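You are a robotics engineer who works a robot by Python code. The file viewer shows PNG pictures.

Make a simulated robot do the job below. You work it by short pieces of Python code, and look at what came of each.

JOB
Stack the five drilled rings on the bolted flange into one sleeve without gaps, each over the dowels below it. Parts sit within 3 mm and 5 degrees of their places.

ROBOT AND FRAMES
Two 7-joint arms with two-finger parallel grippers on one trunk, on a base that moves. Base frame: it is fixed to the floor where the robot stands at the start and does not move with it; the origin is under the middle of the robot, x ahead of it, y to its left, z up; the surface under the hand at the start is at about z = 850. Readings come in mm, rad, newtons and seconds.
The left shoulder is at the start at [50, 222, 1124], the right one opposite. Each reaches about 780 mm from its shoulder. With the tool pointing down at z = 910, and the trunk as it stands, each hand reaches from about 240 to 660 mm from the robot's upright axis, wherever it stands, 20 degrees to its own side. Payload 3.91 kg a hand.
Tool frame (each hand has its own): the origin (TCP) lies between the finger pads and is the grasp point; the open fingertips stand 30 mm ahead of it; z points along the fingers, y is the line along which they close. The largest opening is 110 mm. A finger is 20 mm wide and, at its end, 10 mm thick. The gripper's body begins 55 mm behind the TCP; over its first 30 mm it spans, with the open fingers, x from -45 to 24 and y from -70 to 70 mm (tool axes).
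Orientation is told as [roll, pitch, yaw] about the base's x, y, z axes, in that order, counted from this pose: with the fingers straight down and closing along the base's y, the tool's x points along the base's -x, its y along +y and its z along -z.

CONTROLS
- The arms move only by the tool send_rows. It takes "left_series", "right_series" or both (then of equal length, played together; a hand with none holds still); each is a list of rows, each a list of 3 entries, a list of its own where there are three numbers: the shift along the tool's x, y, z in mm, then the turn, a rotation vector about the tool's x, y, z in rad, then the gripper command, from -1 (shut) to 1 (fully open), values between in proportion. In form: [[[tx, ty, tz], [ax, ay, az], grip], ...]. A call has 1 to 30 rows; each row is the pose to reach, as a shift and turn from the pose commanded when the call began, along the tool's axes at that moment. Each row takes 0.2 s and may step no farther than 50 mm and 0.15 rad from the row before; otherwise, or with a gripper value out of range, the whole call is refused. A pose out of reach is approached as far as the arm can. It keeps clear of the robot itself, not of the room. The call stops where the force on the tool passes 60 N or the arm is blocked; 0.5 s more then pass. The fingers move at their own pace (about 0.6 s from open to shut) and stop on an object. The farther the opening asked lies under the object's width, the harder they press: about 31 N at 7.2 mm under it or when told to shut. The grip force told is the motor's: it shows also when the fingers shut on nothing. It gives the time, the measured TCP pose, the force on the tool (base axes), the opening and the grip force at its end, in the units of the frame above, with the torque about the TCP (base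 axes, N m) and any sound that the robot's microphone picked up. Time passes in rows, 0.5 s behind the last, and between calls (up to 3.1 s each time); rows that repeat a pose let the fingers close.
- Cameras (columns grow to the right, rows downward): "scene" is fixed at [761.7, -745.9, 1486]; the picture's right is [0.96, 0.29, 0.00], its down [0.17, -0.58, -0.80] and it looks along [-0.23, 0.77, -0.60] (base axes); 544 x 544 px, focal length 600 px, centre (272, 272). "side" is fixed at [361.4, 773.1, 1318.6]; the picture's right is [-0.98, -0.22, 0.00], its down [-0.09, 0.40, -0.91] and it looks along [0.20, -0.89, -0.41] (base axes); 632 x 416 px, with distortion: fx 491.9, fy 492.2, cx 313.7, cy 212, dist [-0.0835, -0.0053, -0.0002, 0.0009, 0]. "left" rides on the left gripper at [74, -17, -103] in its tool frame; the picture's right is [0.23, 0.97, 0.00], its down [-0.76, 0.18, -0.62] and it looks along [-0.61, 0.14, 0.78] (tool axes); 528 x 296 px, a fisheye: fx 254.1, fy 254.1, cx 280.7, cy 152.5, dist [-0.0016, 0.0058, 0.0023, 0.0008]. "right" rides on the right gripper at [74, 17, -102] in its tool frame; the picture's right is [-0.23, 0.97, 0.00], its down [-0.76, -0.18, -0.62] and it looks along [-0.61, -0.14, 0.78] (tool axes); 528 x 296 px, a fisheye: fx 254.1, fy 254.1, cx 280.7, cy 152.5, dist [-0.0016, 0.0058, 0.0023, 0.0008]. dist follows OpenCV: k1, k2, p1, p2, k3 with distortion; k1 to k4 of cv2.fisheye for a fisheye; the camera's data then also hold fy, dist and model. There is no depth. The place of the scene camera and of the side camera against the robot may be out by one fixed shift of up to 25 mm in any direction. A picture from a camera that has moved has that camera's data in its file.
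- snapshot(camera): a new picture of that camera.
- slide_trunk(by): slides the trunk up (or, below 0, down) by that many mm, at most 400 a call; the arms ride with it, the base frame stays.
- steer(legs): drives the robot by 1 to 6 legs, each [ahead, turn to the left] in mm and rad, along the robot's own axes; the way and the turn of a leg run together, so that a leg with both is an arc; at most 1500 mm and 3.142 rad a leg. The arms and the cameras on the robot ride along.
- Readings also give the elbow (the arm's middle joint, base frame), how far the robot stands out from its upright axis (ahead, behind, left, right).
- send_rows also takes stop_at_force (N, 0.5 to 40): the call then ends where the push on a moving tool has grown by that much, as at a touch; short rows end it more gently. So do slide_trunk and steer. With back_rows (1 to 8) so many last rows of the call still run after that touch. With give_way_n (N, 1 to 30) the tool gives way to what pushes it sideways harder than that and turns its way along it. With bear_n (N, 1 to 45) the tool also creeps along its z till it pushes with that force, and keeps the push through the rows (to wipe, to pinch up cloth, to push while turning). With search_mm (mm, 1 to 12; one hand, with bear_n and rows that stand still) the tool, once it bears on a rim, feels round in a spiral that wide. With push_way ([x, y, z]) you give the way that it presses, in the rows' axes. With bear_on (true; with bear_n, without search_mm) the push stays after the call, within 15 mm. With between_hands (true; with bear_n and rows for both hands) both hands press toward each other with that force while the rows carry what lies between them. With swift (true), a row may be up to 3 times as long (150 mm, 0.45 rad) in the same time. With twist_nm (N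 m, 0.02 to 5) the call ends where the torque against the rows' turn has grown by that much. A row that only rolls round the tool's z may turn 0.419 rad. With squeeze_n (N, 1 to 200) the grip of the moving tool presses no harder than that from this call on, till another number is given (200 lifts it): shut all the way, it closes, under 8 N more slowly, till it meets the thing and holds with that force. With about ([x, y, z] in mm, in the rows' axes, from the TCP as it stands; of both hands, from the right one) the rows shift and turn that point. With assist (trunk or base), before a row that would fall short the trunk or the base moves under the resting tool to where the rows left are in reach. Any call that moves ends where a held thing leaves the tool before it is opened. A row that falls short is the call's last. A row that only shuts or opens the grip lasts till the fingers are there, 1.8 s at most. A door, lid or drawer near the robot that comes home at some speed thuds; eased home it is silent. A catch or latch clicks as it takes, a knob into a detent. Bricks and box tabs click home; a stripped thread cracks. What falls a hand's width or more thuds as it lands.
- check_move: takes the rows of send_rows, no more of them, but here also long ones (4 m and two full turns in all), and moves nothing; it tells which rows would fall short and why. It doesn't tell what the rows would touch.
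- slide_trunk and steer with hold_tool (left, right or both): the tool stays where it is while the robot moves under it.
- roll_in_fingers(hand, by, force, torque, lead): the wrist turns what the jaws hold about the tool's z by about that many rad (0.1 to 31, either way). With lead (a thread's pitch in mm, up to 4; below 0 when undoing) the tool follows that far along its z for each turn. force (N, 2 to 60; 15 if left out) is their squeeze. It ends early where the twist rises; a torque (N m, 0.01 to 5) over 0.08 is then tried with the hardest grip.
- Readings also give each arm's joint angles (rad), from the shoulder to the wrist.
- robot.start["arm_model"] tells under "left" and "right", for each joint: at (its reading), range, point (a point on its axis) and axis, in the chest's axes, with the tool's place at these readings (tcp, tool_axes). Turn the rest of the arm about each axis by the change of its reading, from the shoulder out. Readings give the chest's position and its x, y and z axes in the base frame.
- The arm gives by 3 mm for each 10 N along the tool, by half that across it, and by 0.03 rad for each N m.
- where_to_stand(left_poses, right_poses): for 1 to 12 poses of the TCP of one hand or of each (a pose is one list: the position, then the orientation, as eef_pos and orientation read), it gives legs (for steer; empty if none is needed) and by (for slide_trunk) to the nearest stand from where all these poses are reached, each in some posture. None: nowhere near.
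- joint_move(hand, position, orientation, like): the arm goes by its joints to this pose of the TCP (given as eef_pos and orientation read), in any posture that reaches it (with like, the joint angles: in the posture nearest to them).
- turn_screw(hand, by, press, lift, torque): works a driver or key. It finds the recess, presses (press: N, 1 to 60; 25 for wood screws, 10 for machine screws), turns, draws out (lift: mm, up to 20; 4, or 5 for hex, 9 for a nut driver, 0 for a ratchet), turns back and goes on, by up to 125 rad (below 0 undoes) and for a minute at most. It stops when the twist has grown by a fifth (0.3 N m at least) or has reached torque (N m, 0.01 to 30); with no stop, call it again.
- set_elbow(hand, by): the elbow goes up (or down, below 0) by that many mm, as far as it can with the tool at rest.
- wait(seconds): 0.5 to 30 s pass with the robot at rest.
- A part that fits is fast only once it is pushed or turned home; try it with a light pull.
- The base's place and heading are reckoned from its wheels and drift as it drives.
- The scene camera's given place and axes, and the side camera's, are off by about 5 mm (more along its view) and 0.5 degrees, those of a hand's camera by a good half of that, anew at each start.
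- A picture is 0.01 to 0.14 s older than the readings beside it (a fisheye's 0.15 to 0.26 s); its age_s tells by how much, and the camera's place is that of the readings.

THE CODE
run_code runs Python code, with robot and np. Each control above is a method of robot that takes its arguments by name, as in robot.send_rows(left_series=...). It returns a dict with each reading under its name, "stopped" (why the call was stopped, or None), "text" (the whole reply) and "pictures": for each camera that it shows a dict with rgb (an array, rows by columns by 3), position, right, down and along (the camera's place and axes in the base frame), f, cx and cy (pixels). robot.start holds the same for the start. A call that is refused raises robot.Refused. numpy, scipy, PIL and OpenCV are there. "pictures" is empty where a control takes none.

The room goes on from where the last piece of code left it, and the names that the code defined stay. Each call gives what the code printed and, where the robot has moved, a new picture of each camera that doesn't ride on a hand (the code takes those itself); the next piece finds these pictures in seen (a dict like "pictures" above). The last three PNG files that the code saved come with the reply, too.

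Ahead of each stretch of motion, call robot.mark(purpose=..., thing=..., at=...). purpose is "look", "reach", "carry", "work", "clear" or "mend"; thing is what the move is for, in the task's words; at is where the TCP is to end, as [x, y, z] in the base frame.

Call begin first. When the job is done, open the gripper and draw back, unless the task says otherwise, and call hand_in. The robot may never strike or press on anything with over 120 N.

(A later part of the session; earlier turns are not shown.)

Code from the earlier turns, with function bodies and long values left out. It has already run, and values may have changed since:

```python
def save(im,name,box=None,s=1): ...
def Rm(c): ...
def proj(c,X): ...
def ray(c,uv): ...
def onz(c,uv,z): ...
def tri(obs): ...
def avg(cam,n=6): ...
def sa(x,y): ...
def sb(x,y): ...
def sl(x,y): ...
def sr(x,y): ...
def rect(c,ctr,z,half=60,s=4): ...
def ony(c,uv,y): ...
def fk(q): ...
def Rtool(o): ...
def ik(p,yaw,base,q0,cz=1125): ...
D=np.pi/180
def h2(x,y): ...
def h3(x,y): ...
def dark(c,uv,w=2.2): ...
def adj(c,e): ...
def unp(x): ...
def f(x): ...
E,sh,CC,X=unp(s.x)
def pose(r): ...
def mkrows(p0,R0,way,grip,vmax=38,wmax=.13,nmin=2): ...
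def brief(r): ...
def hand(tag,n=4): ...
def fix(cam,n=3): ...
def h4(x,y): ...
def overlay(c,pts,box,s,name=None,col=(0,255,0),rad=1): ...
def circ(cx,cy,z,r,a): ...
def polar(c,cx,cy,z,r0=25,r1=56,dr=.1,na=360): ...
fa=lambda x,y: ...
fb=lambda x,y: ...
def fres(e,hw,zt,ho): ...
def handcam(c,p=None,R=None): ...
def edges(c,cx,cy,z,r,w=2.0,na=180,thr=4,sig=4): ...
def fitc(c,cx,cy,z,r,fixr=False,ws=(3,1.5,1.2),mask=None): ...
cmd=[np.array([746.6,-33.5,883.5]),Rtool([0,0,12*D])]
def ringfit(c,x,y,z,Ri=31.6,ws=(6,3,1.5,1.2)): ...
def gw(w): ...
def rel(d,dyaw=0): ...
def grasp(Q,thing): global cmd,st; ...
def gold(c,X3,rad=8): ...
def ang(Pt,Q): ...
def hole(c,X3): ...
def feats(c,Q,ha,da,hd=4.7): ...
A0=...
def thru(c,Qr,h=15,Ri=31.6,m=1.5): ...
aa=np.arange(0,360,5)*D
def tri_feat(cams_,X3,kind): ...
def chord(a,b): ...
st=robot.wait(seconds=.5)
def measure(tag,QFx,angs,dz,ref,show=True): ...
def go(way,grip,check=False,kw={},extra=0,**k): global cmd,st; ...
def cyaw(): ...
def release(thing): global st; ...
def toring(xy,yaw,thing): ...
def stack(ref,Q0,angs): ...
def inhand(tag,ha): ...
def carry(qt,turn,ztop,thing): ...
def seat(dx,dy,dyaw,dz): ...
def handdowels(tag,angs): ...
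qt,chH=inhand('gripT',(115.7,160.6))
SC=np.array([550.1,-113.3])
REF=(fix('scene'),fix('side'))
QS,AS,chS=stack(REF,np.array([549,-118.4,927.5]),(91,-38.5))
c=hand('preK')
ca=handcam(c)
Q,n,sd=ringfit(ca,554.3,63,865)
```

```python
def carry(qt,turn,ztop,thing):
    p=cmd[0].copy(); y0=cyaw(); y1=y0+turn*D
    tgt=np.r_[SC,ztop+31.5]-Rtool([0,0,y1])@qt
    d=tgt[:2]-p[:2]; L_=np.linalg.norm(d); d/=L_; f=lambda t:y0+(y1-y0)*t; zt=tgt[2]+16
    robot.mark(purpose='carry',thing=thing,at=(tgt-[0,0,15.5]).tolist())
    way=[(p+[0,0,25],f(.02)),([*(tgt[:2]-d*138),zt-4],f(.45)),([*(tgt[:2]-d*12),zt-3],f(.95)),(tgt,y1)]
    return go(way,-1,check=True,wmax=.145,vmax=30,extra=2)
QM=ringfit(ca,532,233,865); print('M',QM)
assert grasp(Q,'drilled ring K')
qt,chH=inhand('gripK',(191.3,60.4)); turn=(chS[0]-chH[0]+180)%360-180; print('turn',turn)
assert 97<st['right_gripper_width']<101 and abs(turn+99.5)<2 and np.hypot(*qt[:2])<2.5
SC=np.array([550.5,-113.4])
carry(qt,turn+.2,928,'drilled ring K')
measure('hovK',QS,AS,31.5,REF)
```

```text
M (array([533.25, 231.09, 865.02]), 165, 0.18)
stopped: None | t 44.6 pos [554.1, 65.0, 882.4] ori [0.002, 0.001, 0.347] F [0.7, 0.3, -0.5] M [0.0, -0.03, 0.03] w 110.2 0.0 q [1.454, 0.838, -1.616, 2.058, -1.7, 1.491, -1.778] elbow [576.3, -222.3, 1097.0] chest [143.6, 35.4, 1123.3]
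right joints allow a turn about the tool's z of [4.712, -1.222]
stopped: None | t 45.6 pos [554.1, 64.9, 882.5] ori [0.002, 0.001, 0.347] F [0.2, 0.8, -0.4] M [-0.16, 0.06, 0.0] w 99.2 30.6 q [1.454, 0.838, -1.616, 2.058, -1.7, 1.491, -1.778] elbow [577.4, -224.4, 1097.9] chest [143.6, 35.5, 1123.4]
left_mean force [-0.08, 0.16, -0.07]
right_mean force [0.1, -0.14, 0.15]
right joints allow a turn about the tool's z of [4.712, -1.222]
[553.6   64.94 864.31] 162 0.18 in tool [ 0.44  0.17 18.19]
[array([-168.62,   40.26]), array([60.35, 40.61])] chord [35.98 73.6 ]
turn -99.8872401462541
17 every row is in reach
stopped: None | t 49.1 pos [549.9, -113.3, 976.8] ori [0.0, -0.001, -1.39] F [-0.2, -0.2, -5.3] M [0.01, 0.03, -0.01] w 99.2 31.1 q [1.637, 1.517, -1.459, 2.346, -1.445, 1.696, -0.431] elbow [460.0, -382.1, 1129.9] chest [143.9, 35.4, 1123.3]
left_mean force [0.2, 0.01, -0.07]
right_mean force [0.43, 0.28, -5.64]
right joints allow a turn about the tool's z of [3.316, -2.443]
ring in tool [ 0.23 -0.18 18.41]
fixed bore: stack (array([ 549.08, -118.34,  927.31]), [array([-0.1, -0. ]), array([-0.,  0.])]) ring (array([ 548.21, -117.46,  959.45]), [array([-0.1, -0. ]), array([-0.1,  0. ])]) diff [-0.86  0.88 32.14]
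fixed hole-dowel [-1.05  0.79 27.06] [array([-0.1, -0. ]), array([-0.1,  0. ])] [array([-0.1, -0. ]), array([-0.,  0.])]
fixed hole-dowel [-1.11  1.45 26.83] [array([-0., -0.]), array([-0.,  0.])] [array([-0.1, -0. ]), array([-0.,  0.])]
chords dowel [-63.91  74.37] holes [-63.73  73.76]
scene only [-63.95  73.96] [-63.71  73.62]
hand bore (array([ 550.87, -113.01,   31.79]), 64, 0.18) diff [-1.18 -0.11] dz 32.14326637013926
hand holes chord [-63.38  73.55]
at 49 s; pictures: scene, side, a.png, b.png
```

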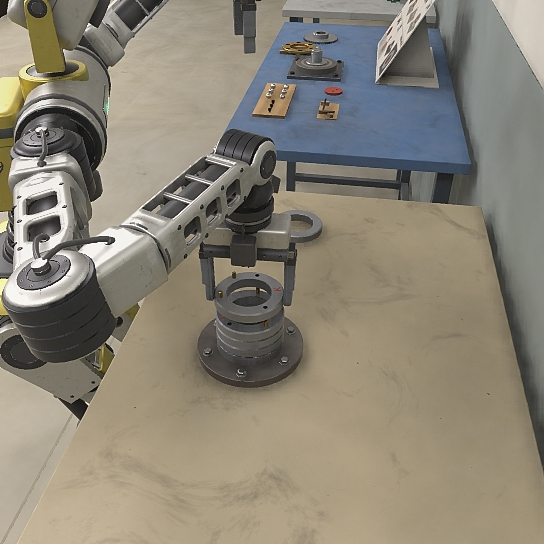

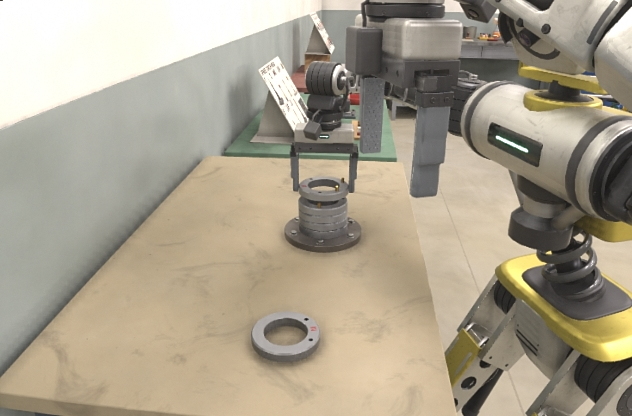

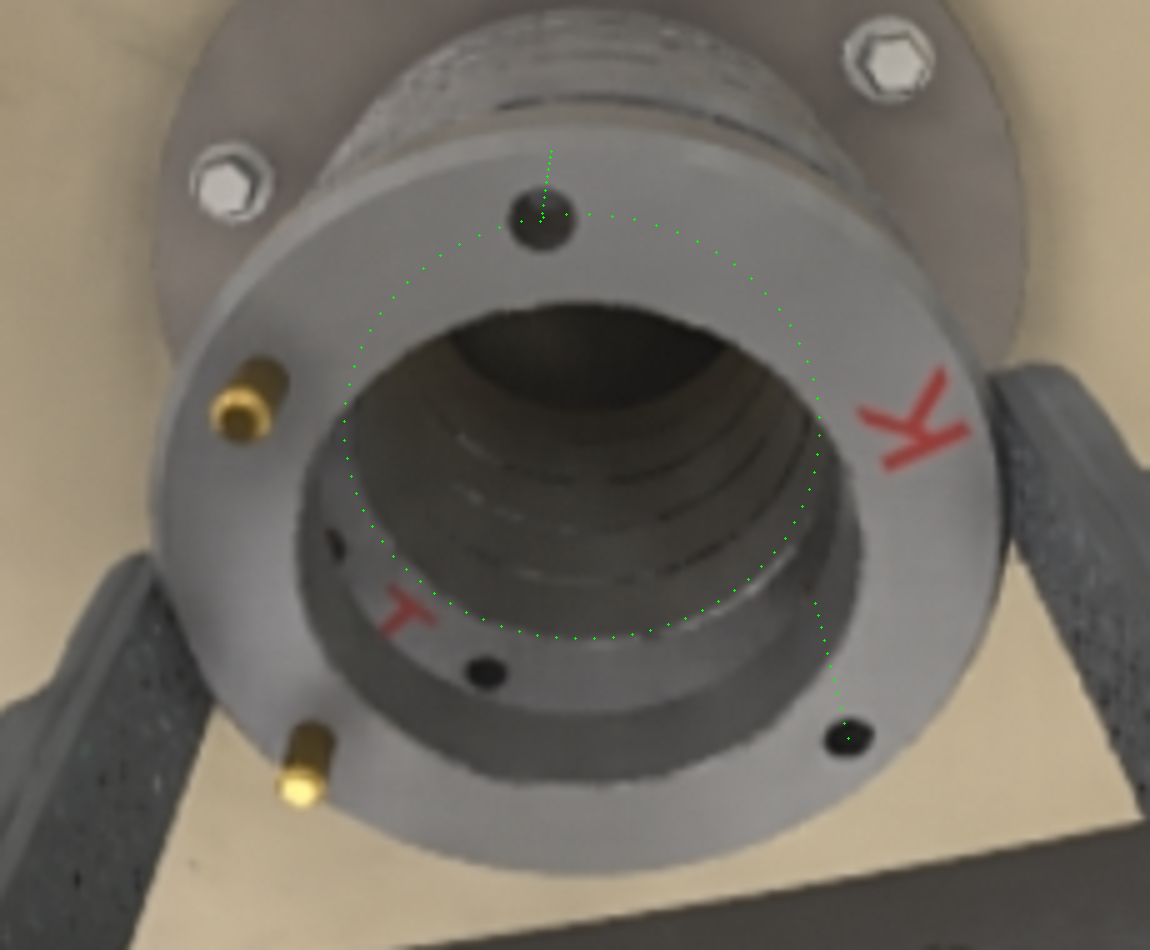

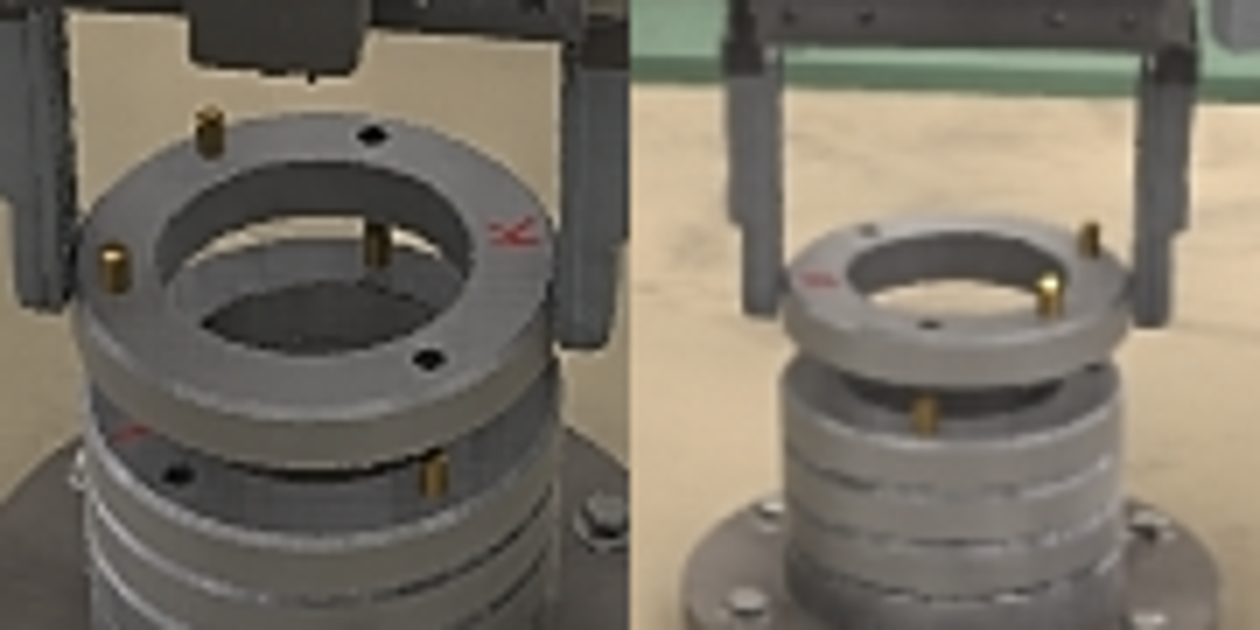

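```python
seat(.6,-.55,-.1,32.1)
measure('seatK',QS,AS,16,REF)
```

```text
stopped: stopped in row 9 (right hand): the force on the tool changed by as much as was asked; the commanded pose now lies on the row's line, as far along as the tool got | t 51.4 pos [552.1, -114.9, 961.8] ori [0.0, -0.003, -1.39] F [-0.3, 0.5, -6.0] M [0.01, 0.0, -0.01] w 99.2 30.8 q [1.595, 1.527, -1.482, 2.351, -1.492, 1.653, -0.443] elbow [456.8, -384.8, 1126.4] chest [143.8, 35.4, 1123.2]
right joints allow a turn about the tool's z of [3.316, -2.443]
stopped in row 9 (right hand) the force on the tool changed by as much as was asked; the commanded pose now lies on the row's line, as far along as the tool got
ring in tool [ 0.21 -0.2  18.46]
fixed bore: stack (array([ 549.08, -118.34,  927.31]), [array([-0.1, -0. ]), array([-0.,  0.])]) ring (array([ 548.53, -118.37,  943.5 ]), [array([-0.1, -0. ]), array([-0.1,  0. ])]) diff [-0.54 -0.03 16.19]
fixed hole-dowel [ 0.41 -3.82 13.92] [array([-0.1, -0. ]), array([-0.1,  0. ])] [array([-0.3, -0. ]), array([-0.3,  0. ])]
fixed hole-dowel [-0.74  1.23  9.91] [array([-0., -0.]), array([-0.,  0.])] [array([-0.2, -0. ]), array([-0.1,  0. ])]
chords dowel [-63.91  74.37] holes [-62.93  69.34]
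scene only [-63.95  73.96] [-63.7   73.81]
hand bore (array([ 552.21, -114.49,   31.15]), 1, 0.0) diff [-0.33 -0.3 ] dz 16.191218998341697
hand holes chord [-63.24  73.51]
at 51 s; pictures: scene, side, a.png, b.png
```

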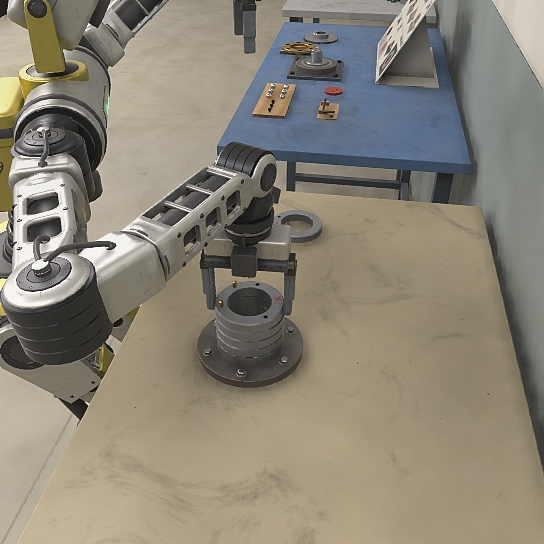

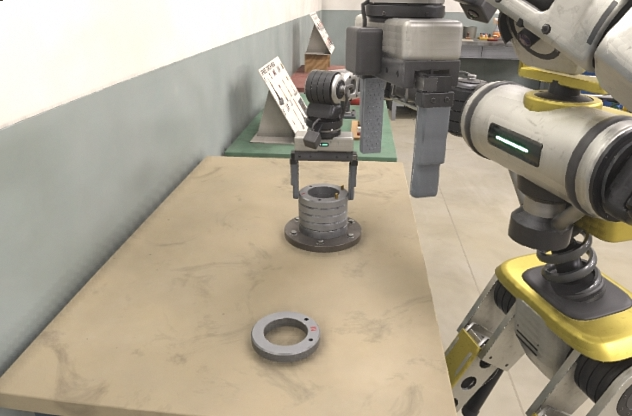

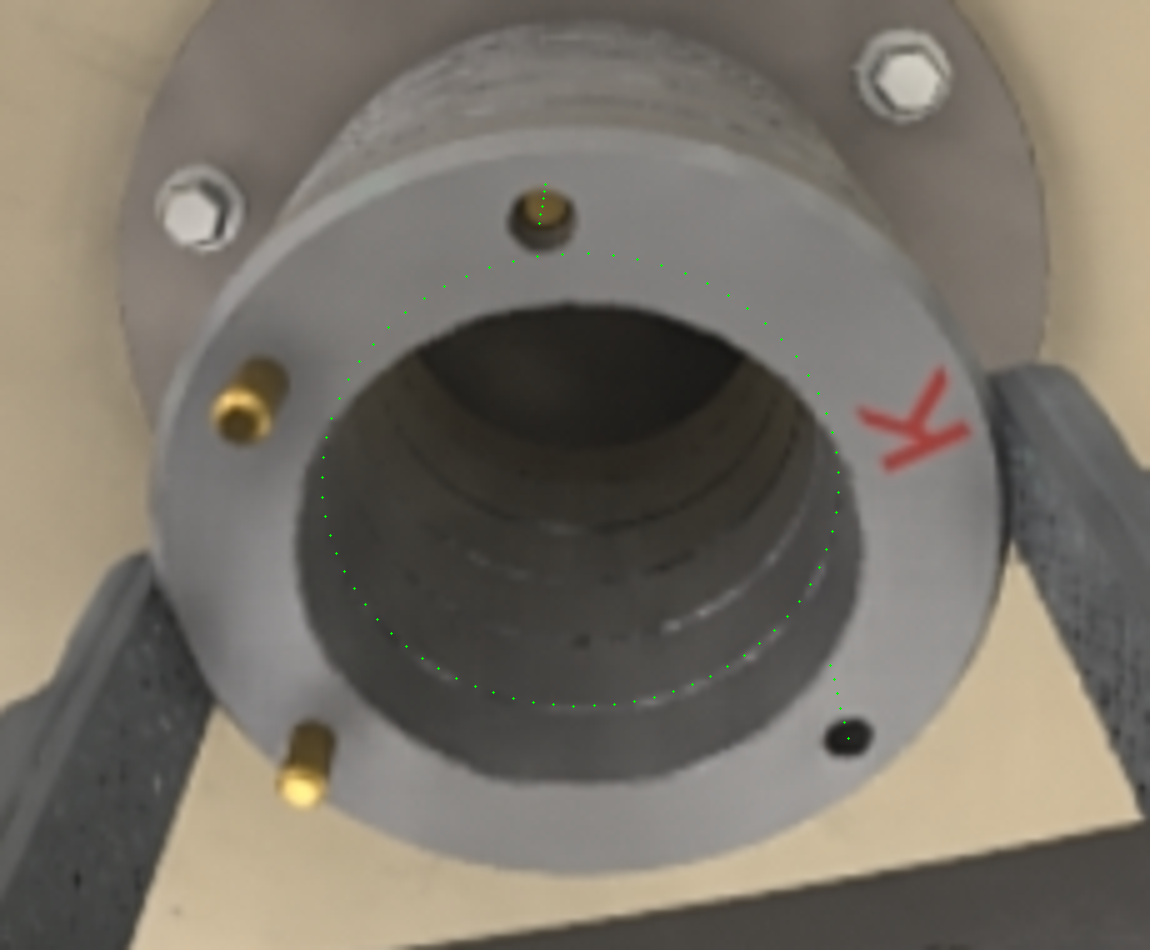

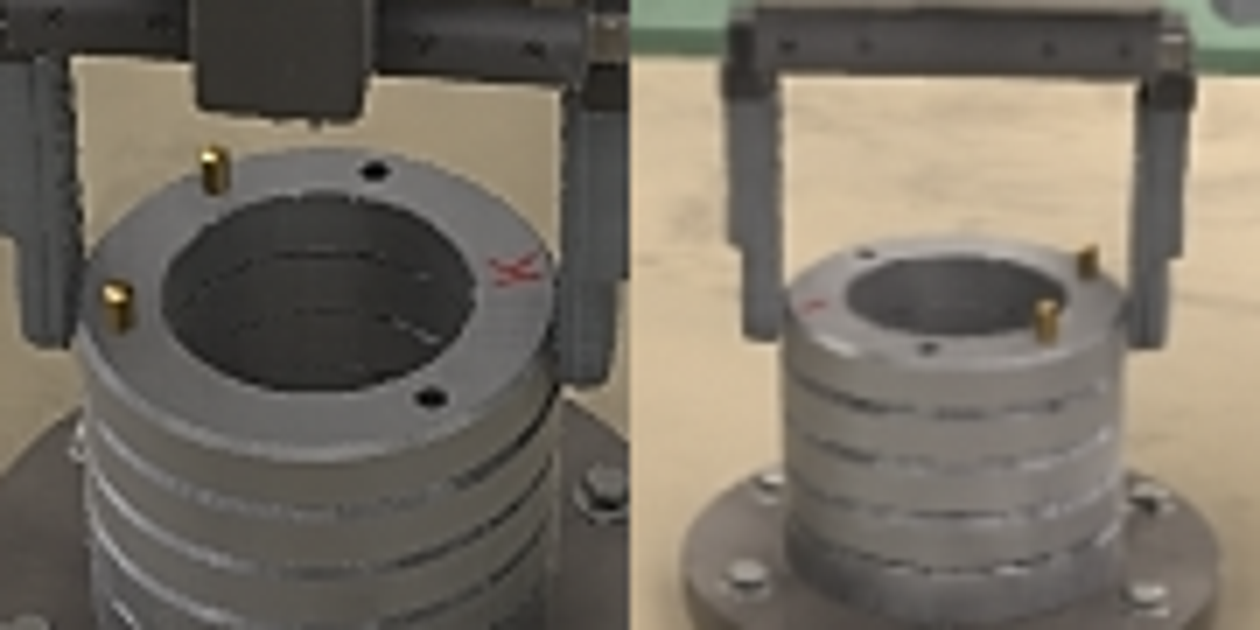

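```python
release('drilled ring K')
REF=(fix('scene'),fix('side'))
QS,AS,chS=stack(REF,np.array([548.6,-118.4,943.4]),(141.5,213))
handdowels('relK',AS)
toring((532.5,232.3),-78,'drilled ring M')
c=hand('preM'); ca=handcam(c); save(c['rgb'],'a.png',None,2)
Q,n,sd=ringfit(ca,532.5,232.3,865); print(Q,n,sd,feats(ca,Q,*A0['N']))
```

```text
stopped: None | t 52.0 pos [552.3, -114.9, 961.9] ori [0.0, -0.003, -1.39] F [0.2, -0.2, -0.1] M [-0.02, 0.0, 0.01] w 109.9 0.0 q [1.593, 1.527, -1.482, 2.349, -1.492, 1.651, -0.443] elbow [456.8, -384.8, 1126.4] chest [143.6, 35.4, 1123.4]
left_mean force [-0.09, -0.09, 0.33]
right_mean force [0.11, 0.07, -2.29]
right joints allow a turn about the tool's z of [3.316, -2.443]
stack top [ 548.86 -118.29  943.4 ]
 dowel (array([517.61, -92.26, 948.61]), [array([-0.1, -0. ]), array([-0.1,  0. ])]) [140.21  40.67]
 dowel (array([ 514.69, -140.51,  948.5 ]), [array([-0., -0.]), array([-0.,  0.])]) [-146.96   40.76]
 chord [-93.46  48.34] [array([-93.51,  48.47]), array([-93.43,  47.97])]
hand: top [ 552.35 -114.97  943.2 ] [array([141.27,  40.47]), array([-146.65,   41.45])] chord [-93.64  48.21]
16 every row is in reach
stopped: None | t 55.5 pos [530.6, 234.1, 911.5] ori [0.004, -0.002, -1.365] F [-1.6, 0.4, 0.9] M [-0.01, -0.02, -0.02] w 109.9 0.1 q [1.525, 0.257, -1.59, 1.569, -1.62, 1.539, 0.021] elbow [574.4, -51.6, 1112.5] chest [144.1, 35.2, 1124.9]
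right joints allow a turn about the tool's z of [2.967, -2.967]
[529.85 235.38 866.19] 159 0.16 [('h', array([165.28,  40.14])), ('h', array([-122.62,   40.25]))]
at 56 s; pictures: scene, side, a.png
```

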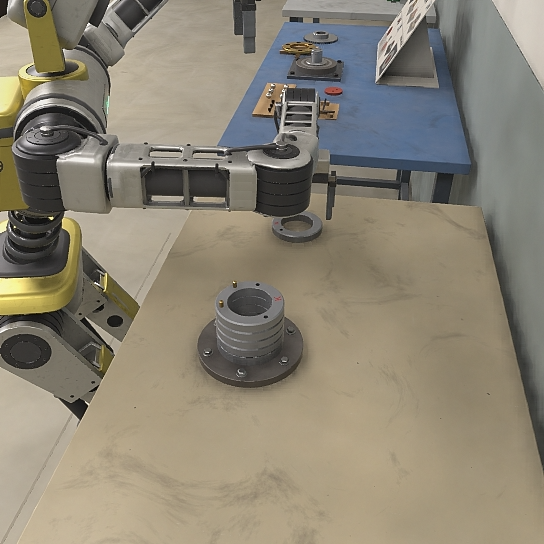

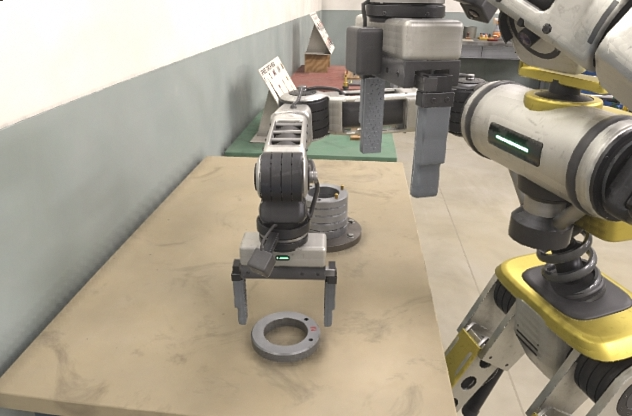

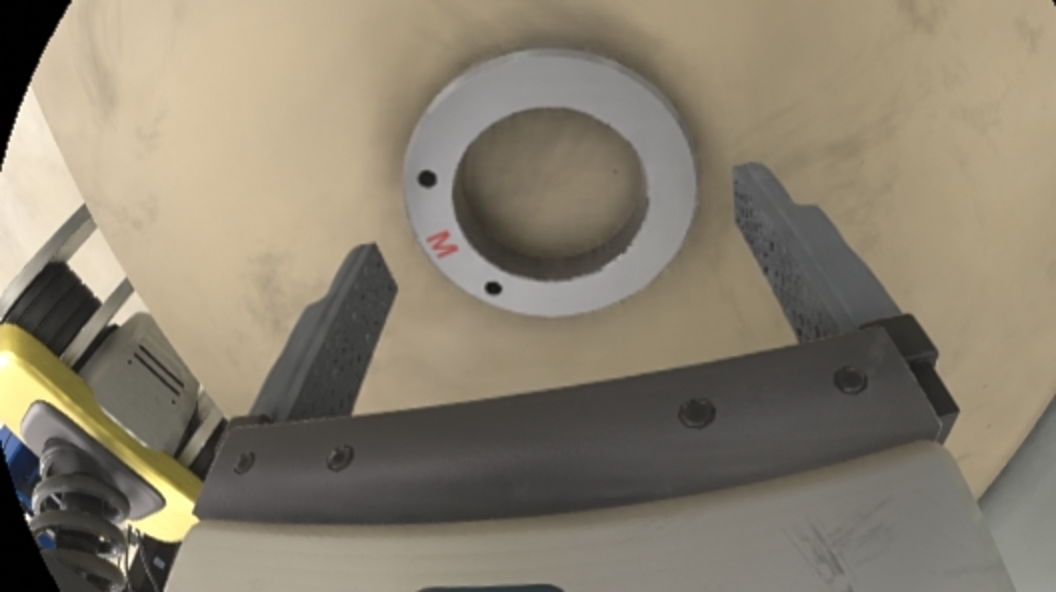

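```python
assert grasp(Q,'drilled ring M')
qt,chH=inhand('gripM',(165.3,237.4)); turn=(chS[0]-chH[0]+180)%360-180; print('turn',turn)
assert 97<st['right_gripper_width']<101 and abs(turn+24.5)<2 and np.hypot(*qt[:2])<2.5
SC=np.array([552.0,-114.8])
carry(qt,turn+.2,943.5,'drilled ring M')
measure('hovM',QS,AS,31.5,REF)
```

```text
stopped: None | t 56.6 pos [529.8, 235.4, 884.1] ori [0.004, -0.002, -1.365] F [-0.7, -0.3, 0.0] M [0.0, 0.03, 0.0] w 109.9 0.1 q [1.478, 0.248, -1.623, 1.555, -1.663, 1.496, 0.021] elbow [573.0, -47.4, 1094.9] chest [144.2, 35.3, 1124.9]
right joints allow a turn about the tool's z of [2.967, -2.967]
stopped: None | t 57.6 pos [529.9, 235.4, 884.2] ori [0.002, 0.0, -1.363] F [1.2, -1.0, 1.8] M [-0.13, 0.28, 0.04] w 99.5 31.4 q [1.478, 0.248, -1.621, 1.553, -1.662, 1.496, 0.014] elbow [573.0, -47.4, 1094.9] chest [144.2, 35.3, 1124.9]
left_mean force [-0.16, -0.09, 0.12]
right_mean force [0.16, -0.5, 0.22]
right joints allow a turn about the tool's z of [2.967, -2.967]
[529.7  235.93 865.9 ] 174 0.16 in tool [ 0.56 -0.12 18.3 ]
[array([165.49,  40.18]), array([-122.24,   40.42])] chord [-68.61  47.53]
turn -24.846445107611913
18 every row is in reach
stopped: None | t 61.3 pos [550.3, -116.0, 992.8] ori [-0.001, -0.002, -1.787] F [-0.1, 0.4, -5.0] M [0.0, 0.01, 0.01] w 99.5 31.0 q [1.634, 1.513, -1.393, 2.33, -1.401, 1.744, -0.038] elbow [461.5, -382.8, 1129.6] chest [144.5, 35.2, 1124.8]
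left_mean force [-0.05, -0.01, -0.03]
right_mean force [0.41, -0.16, -5.74]
right joints allow a turn about the tool's z of [2.967, -2.967]
ring in tool [ 0.27 -0.02 18.91]
fixed bore: stack (array([ 548.86, -118.28,  943.4 ]), [array([-0.1, -0. ]), array([-0.,  0.])]) ring (array([ 548.84, -118.99,  974.24]), [array([-0.2, -0. ]), array([-0.1,  0. ])]) diff [-0.02 -0.7  30.84]
fixed hole-dowel [ 0.34 -1.15 26.33] [array([-0.1, -0. ]), array([-0.1,  0. ])] [array([-0., -0.]), array([-0.,  0.])]
fixed hole-dowel [ 0.22 -0.52 26.12] [array([-0., -0.]), array([-0.,  0.])] [array([-0.1, -0. ]), array([-0.,  0.])]
chords dowel [-93.46  48.34] holes [-93.64  47.72]
scene only [-93.51  48.49] [-93.39  48.15]
hand bore (array([ 549.81, -114.78,   32.6 ]), 43, 0.14) diff [ 0.5  -0.98] dz 30.84146629609495
hand holes chord [-93.03  47.87]
at 61 s; pictures: scene, side, a.png, b.png
```

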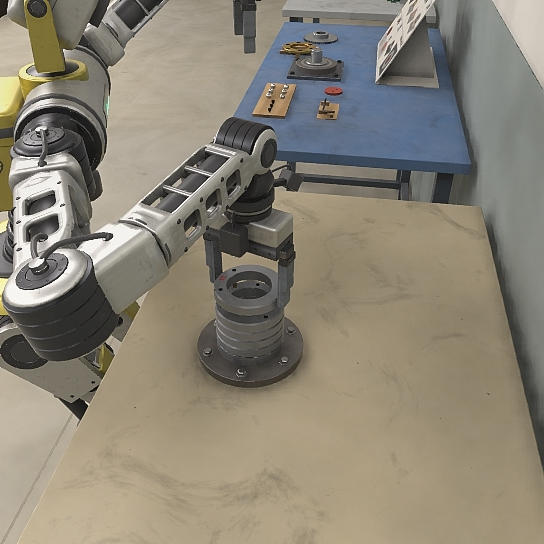

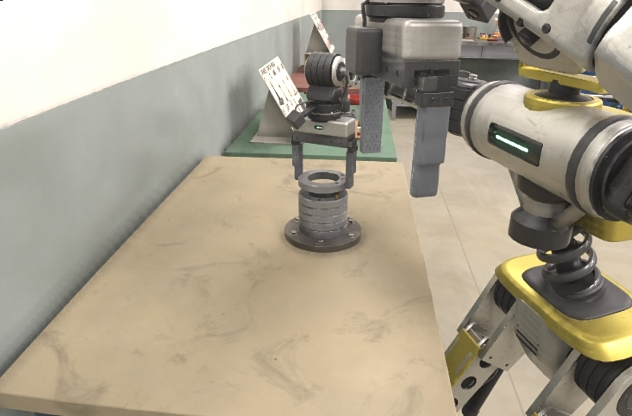

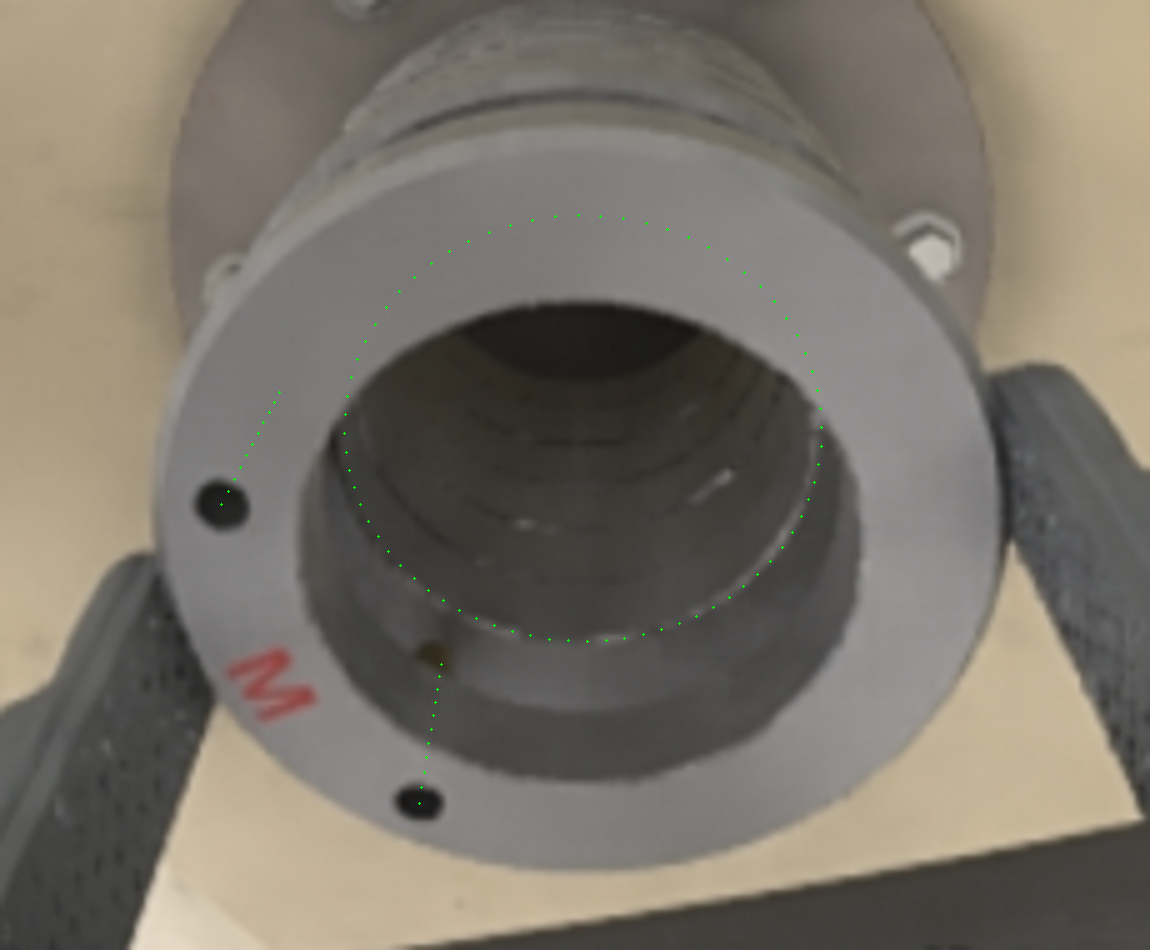

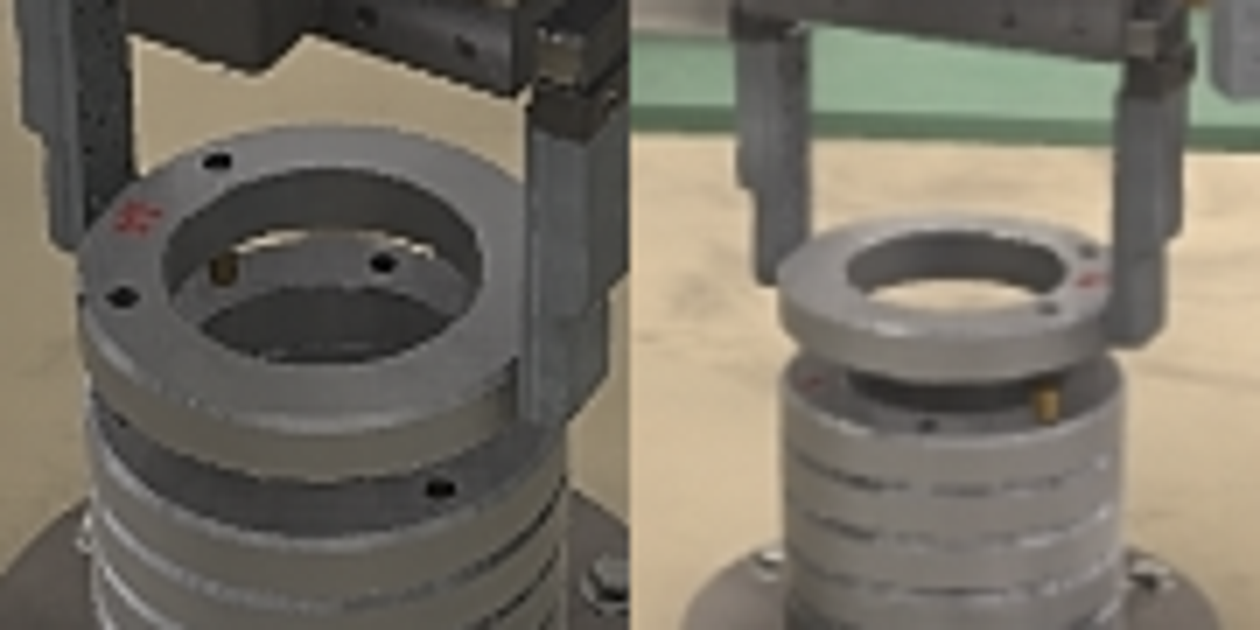

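```python
seat(-.5,.9,-.1,30.85)
measure('seatM',QS,AS,16,REF)
```

```text
stopped: stopped in row 9 (right hand): the force on the tool changed by as much as was asked; the commanded pose now lies on the row's line, as far along as the tool got | t 63.8 pos [550.0, -114.3, 979.6] ori [0.0, -0.002, -1.795] F [-0.4, -0.9, -5.8] M [-0.03, 0.02, -0.03] w 99.5 30.6 q [1.593, 1.518, -1.414, 2.342, -1.445, 1.7, -0.03] elbow [463.2, -386.7, 1128.7] chest [144.4, 35.2, 1124.7]
right joints allow a turn about the tool's z of [2.967, -2.967]
stopped in row 9 (right hand) the force on the tool changed by as much as was asked; the commanded pose now lies on the row's line, as far along as the tool got
ring in tool [ 0.24  0.02 18.97]
fixed bore: stack (array([ 548.86, -118.28,  943.4 ]), [array([-0.1, -0. ]), array([-0.,  0.])]) ring (array([ 548.39, -118.03,  959.22]), [array([-0.1, -0. ]), array([-0.1,  0. ])]) diff [-0.47  0.25 15.83]
fixed hole-dowel [ 0.24 -1.09 12.  ] [array([-0.1, -0. ]), array([-0.1,  0. ])] [array([-0., -0.]), array([-0.,  0.])]
fixed hole-dowel [-0.85  0.94 10.98] [array([-0., -0.]), array([-0.,  0.])] [array([-0.1, -0. ]), array([-0.,  0.])]
chords dowel [-93.46  48.34] holes [-94.96  46.4 ]
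scene only [-93.51  48.49] [-94.05  47.78]
hand bore (array([ 550.07, -114.1 ,   31.6 ]), 0, nan) diff [0. 0.] dz 15.826008194155975
hand holes chord [-93.48  47.84]
at 64 s; pictures: scene, side, a.png, b.png
```

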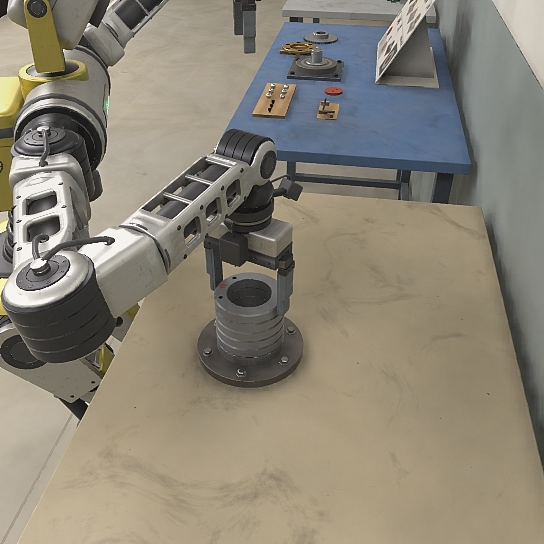

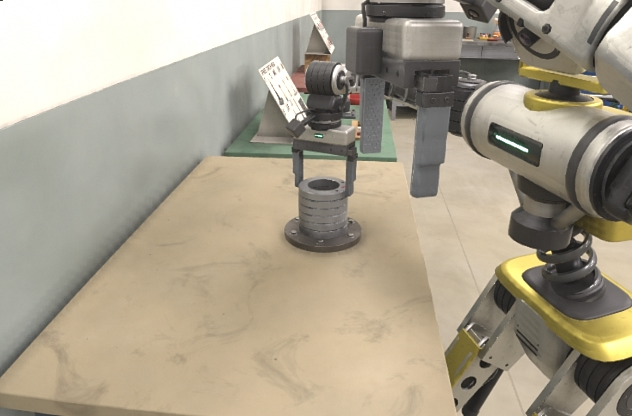

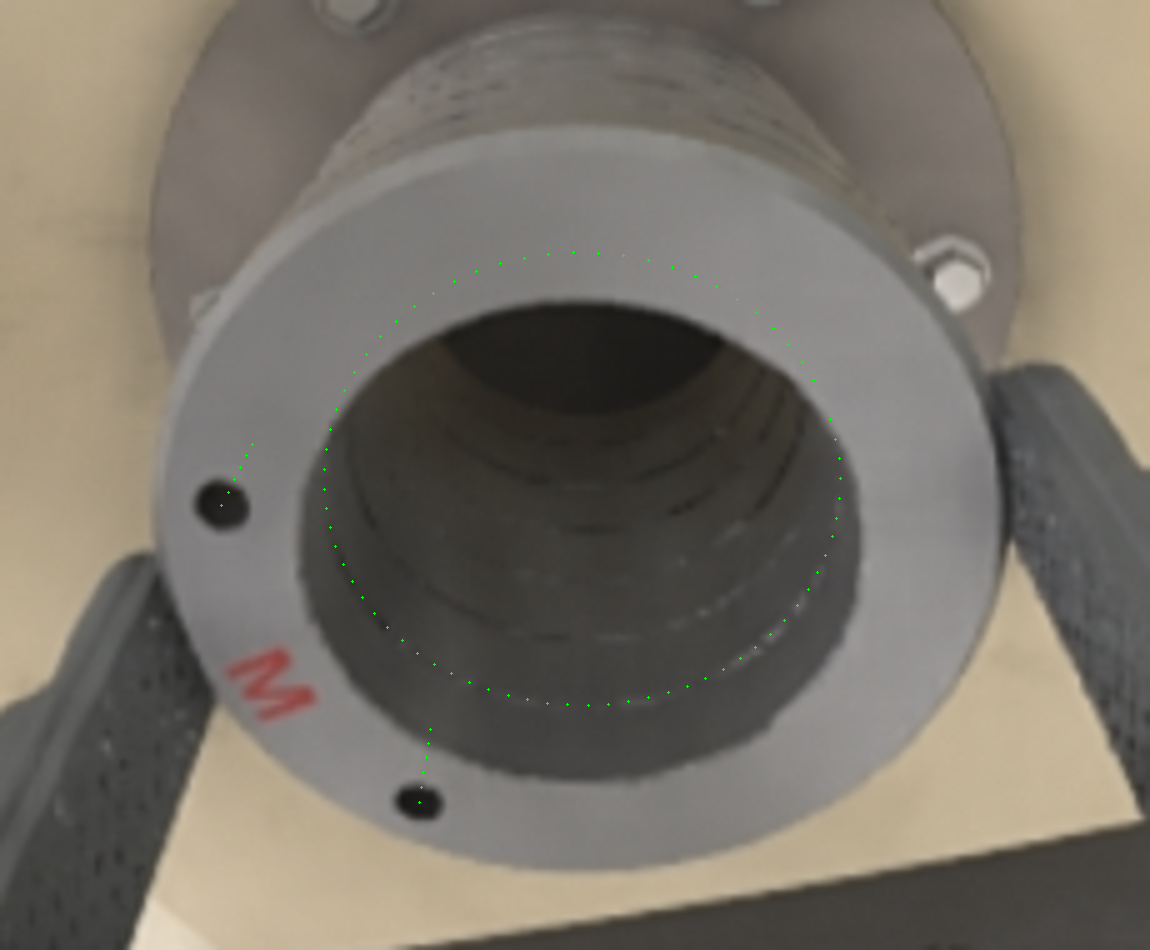

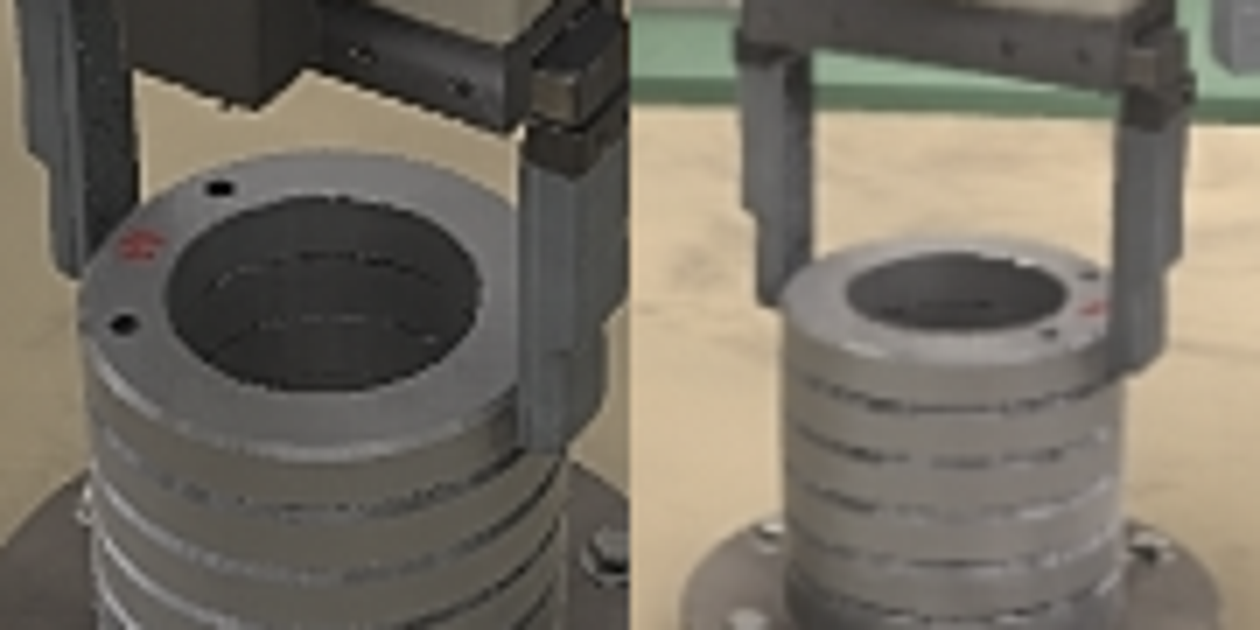

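```python
robot.mark(purpose='clear',thing='drilled ring M',at=(cmd[0]+[0,25,120]).tolist())
st=robot.send_rows(right_series=[[[0,0,0],[0,0,0],1]]); brief(st)
go([rel([0,0,40]),rel([0,25,120])],1,check=True,vmax=30)
REF=(fix('scene'),fix('side'))
QT=stack(REF,np.array([548.4,-118,959.3]),()); print(QT-[548.08,-117.63,879.43])
save(np.hstack([REF[0]['rgb'][262:392,190:310],REF[1]['rgb'][140:270,263:383]]),'b.png',None,6)
c=hand('end'); save(c['rgb'],'a.png',None,2)
# ring thickness, from the start picture of ring M on the table
g=fitc(CC['side'],530.3,228.2,866.08,31.7)[0]
overlay(CC['side'],np.vstack([circ(*g[:2],866.08,31.7,aa),circ(*g[:2],850.08,31.7,aa),circ(*g[:2],850.08,49.7,aa)]),(240,300,332,372),10,'c.png')
```

```text
stopped: None | t 64.3 pos [550.2, -114.3, 979.7] ori [0.0, -0.002, -1.795] F [0.3, 0.3, 0.5] M [0.02, -0.05, 0.01] w 109.8 0.1 q [1.592, 1.518, -1.414, 2.342, -1.445, 1.7, -0.031] elbow [463.2, -386.7, 1128.7] chest [144.2, 35.2, 1124.9]
left_mean force [0.1, -0.15, 0.08]
right_mean force [-0.06, 0.22, -1.44]
right joints allow a turn about the tool's z of [2.967, -2.967]
6 every row is in reach
stopped: None | t 65.9 pos [550.3, -88.5, 1099.2] ori [0.0, -0.004, -1.795] F [-0.3, 0.7, 0.2] M [-0.01, 0.0, -0.02] w 109.8 0.1 q [1.803, 1.279, -1.189, 2.162, -1.145, 2.023, 0.133] elbow [506.7, -341.1, 1153.9] chest [144.2, 35.3, 1124.8]
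right joints allow a turn about the tool's z of [2.793, -3.142]
stack top [ 548.59 -117.97  959.14]
[ 0.51 -0.34 79.71]
at 66 s; pictures: scene, side, b.png, a.png, c.png
```

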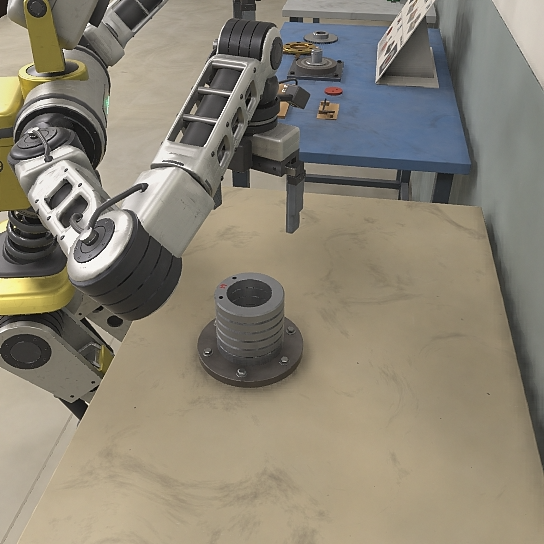

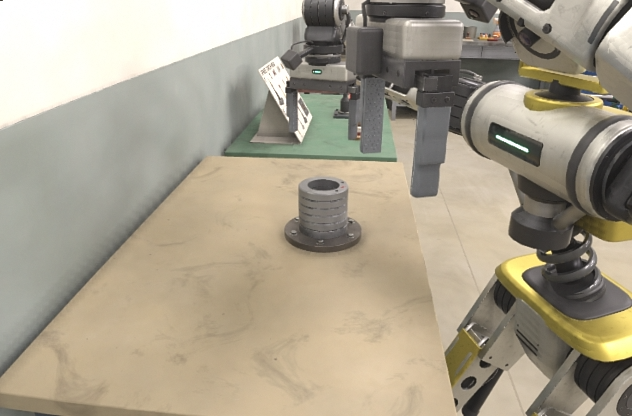

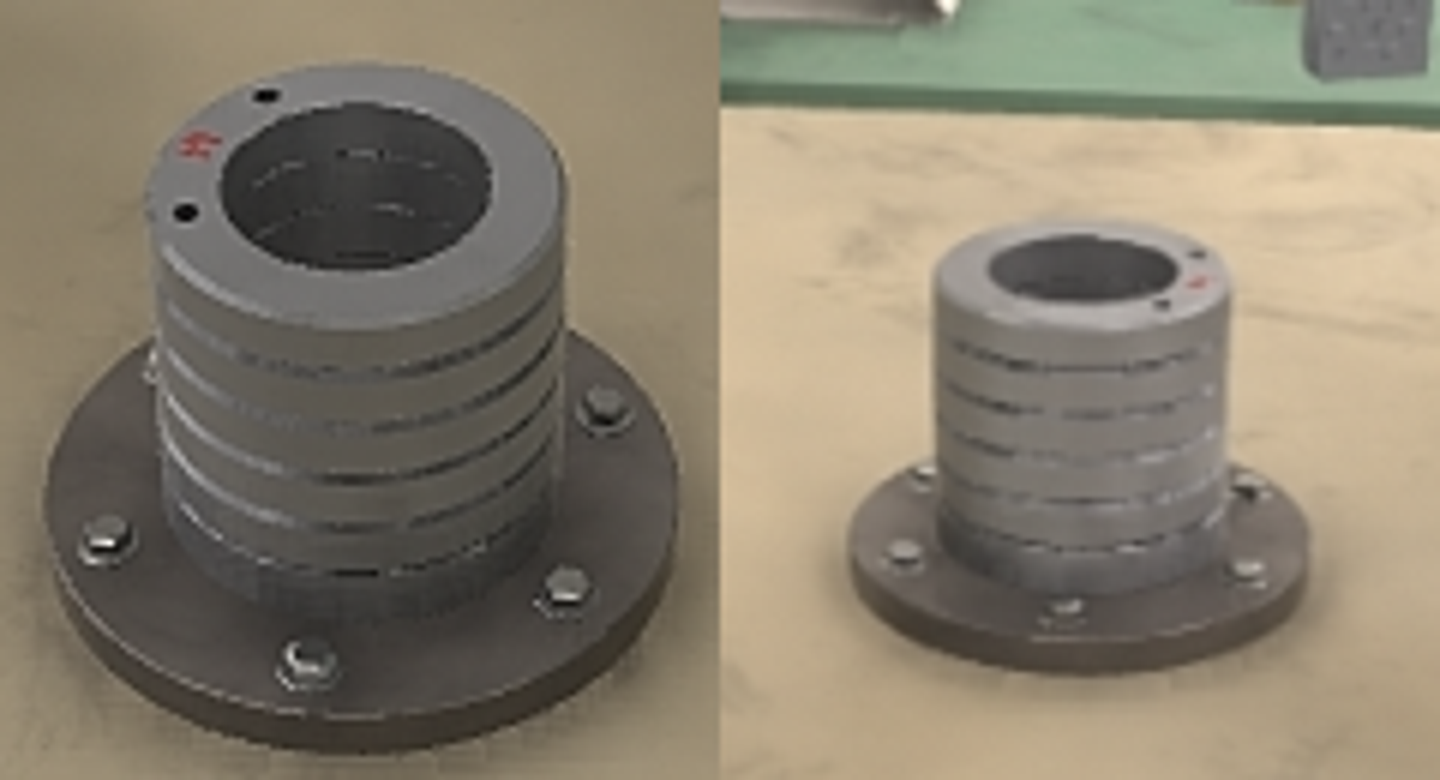

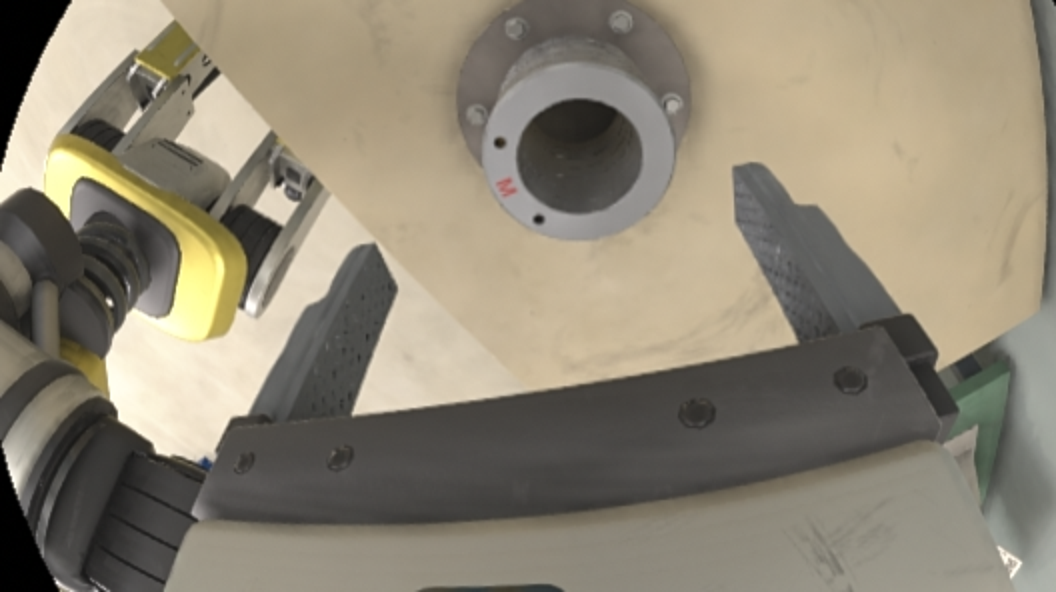

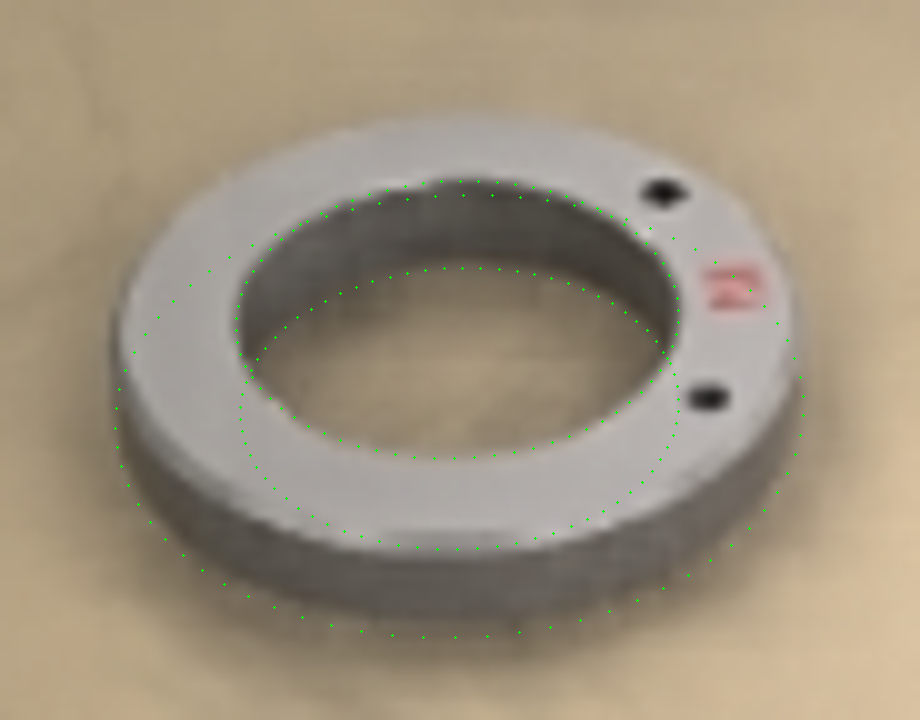

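Request:
hand_in()

```text
Handed in.
```

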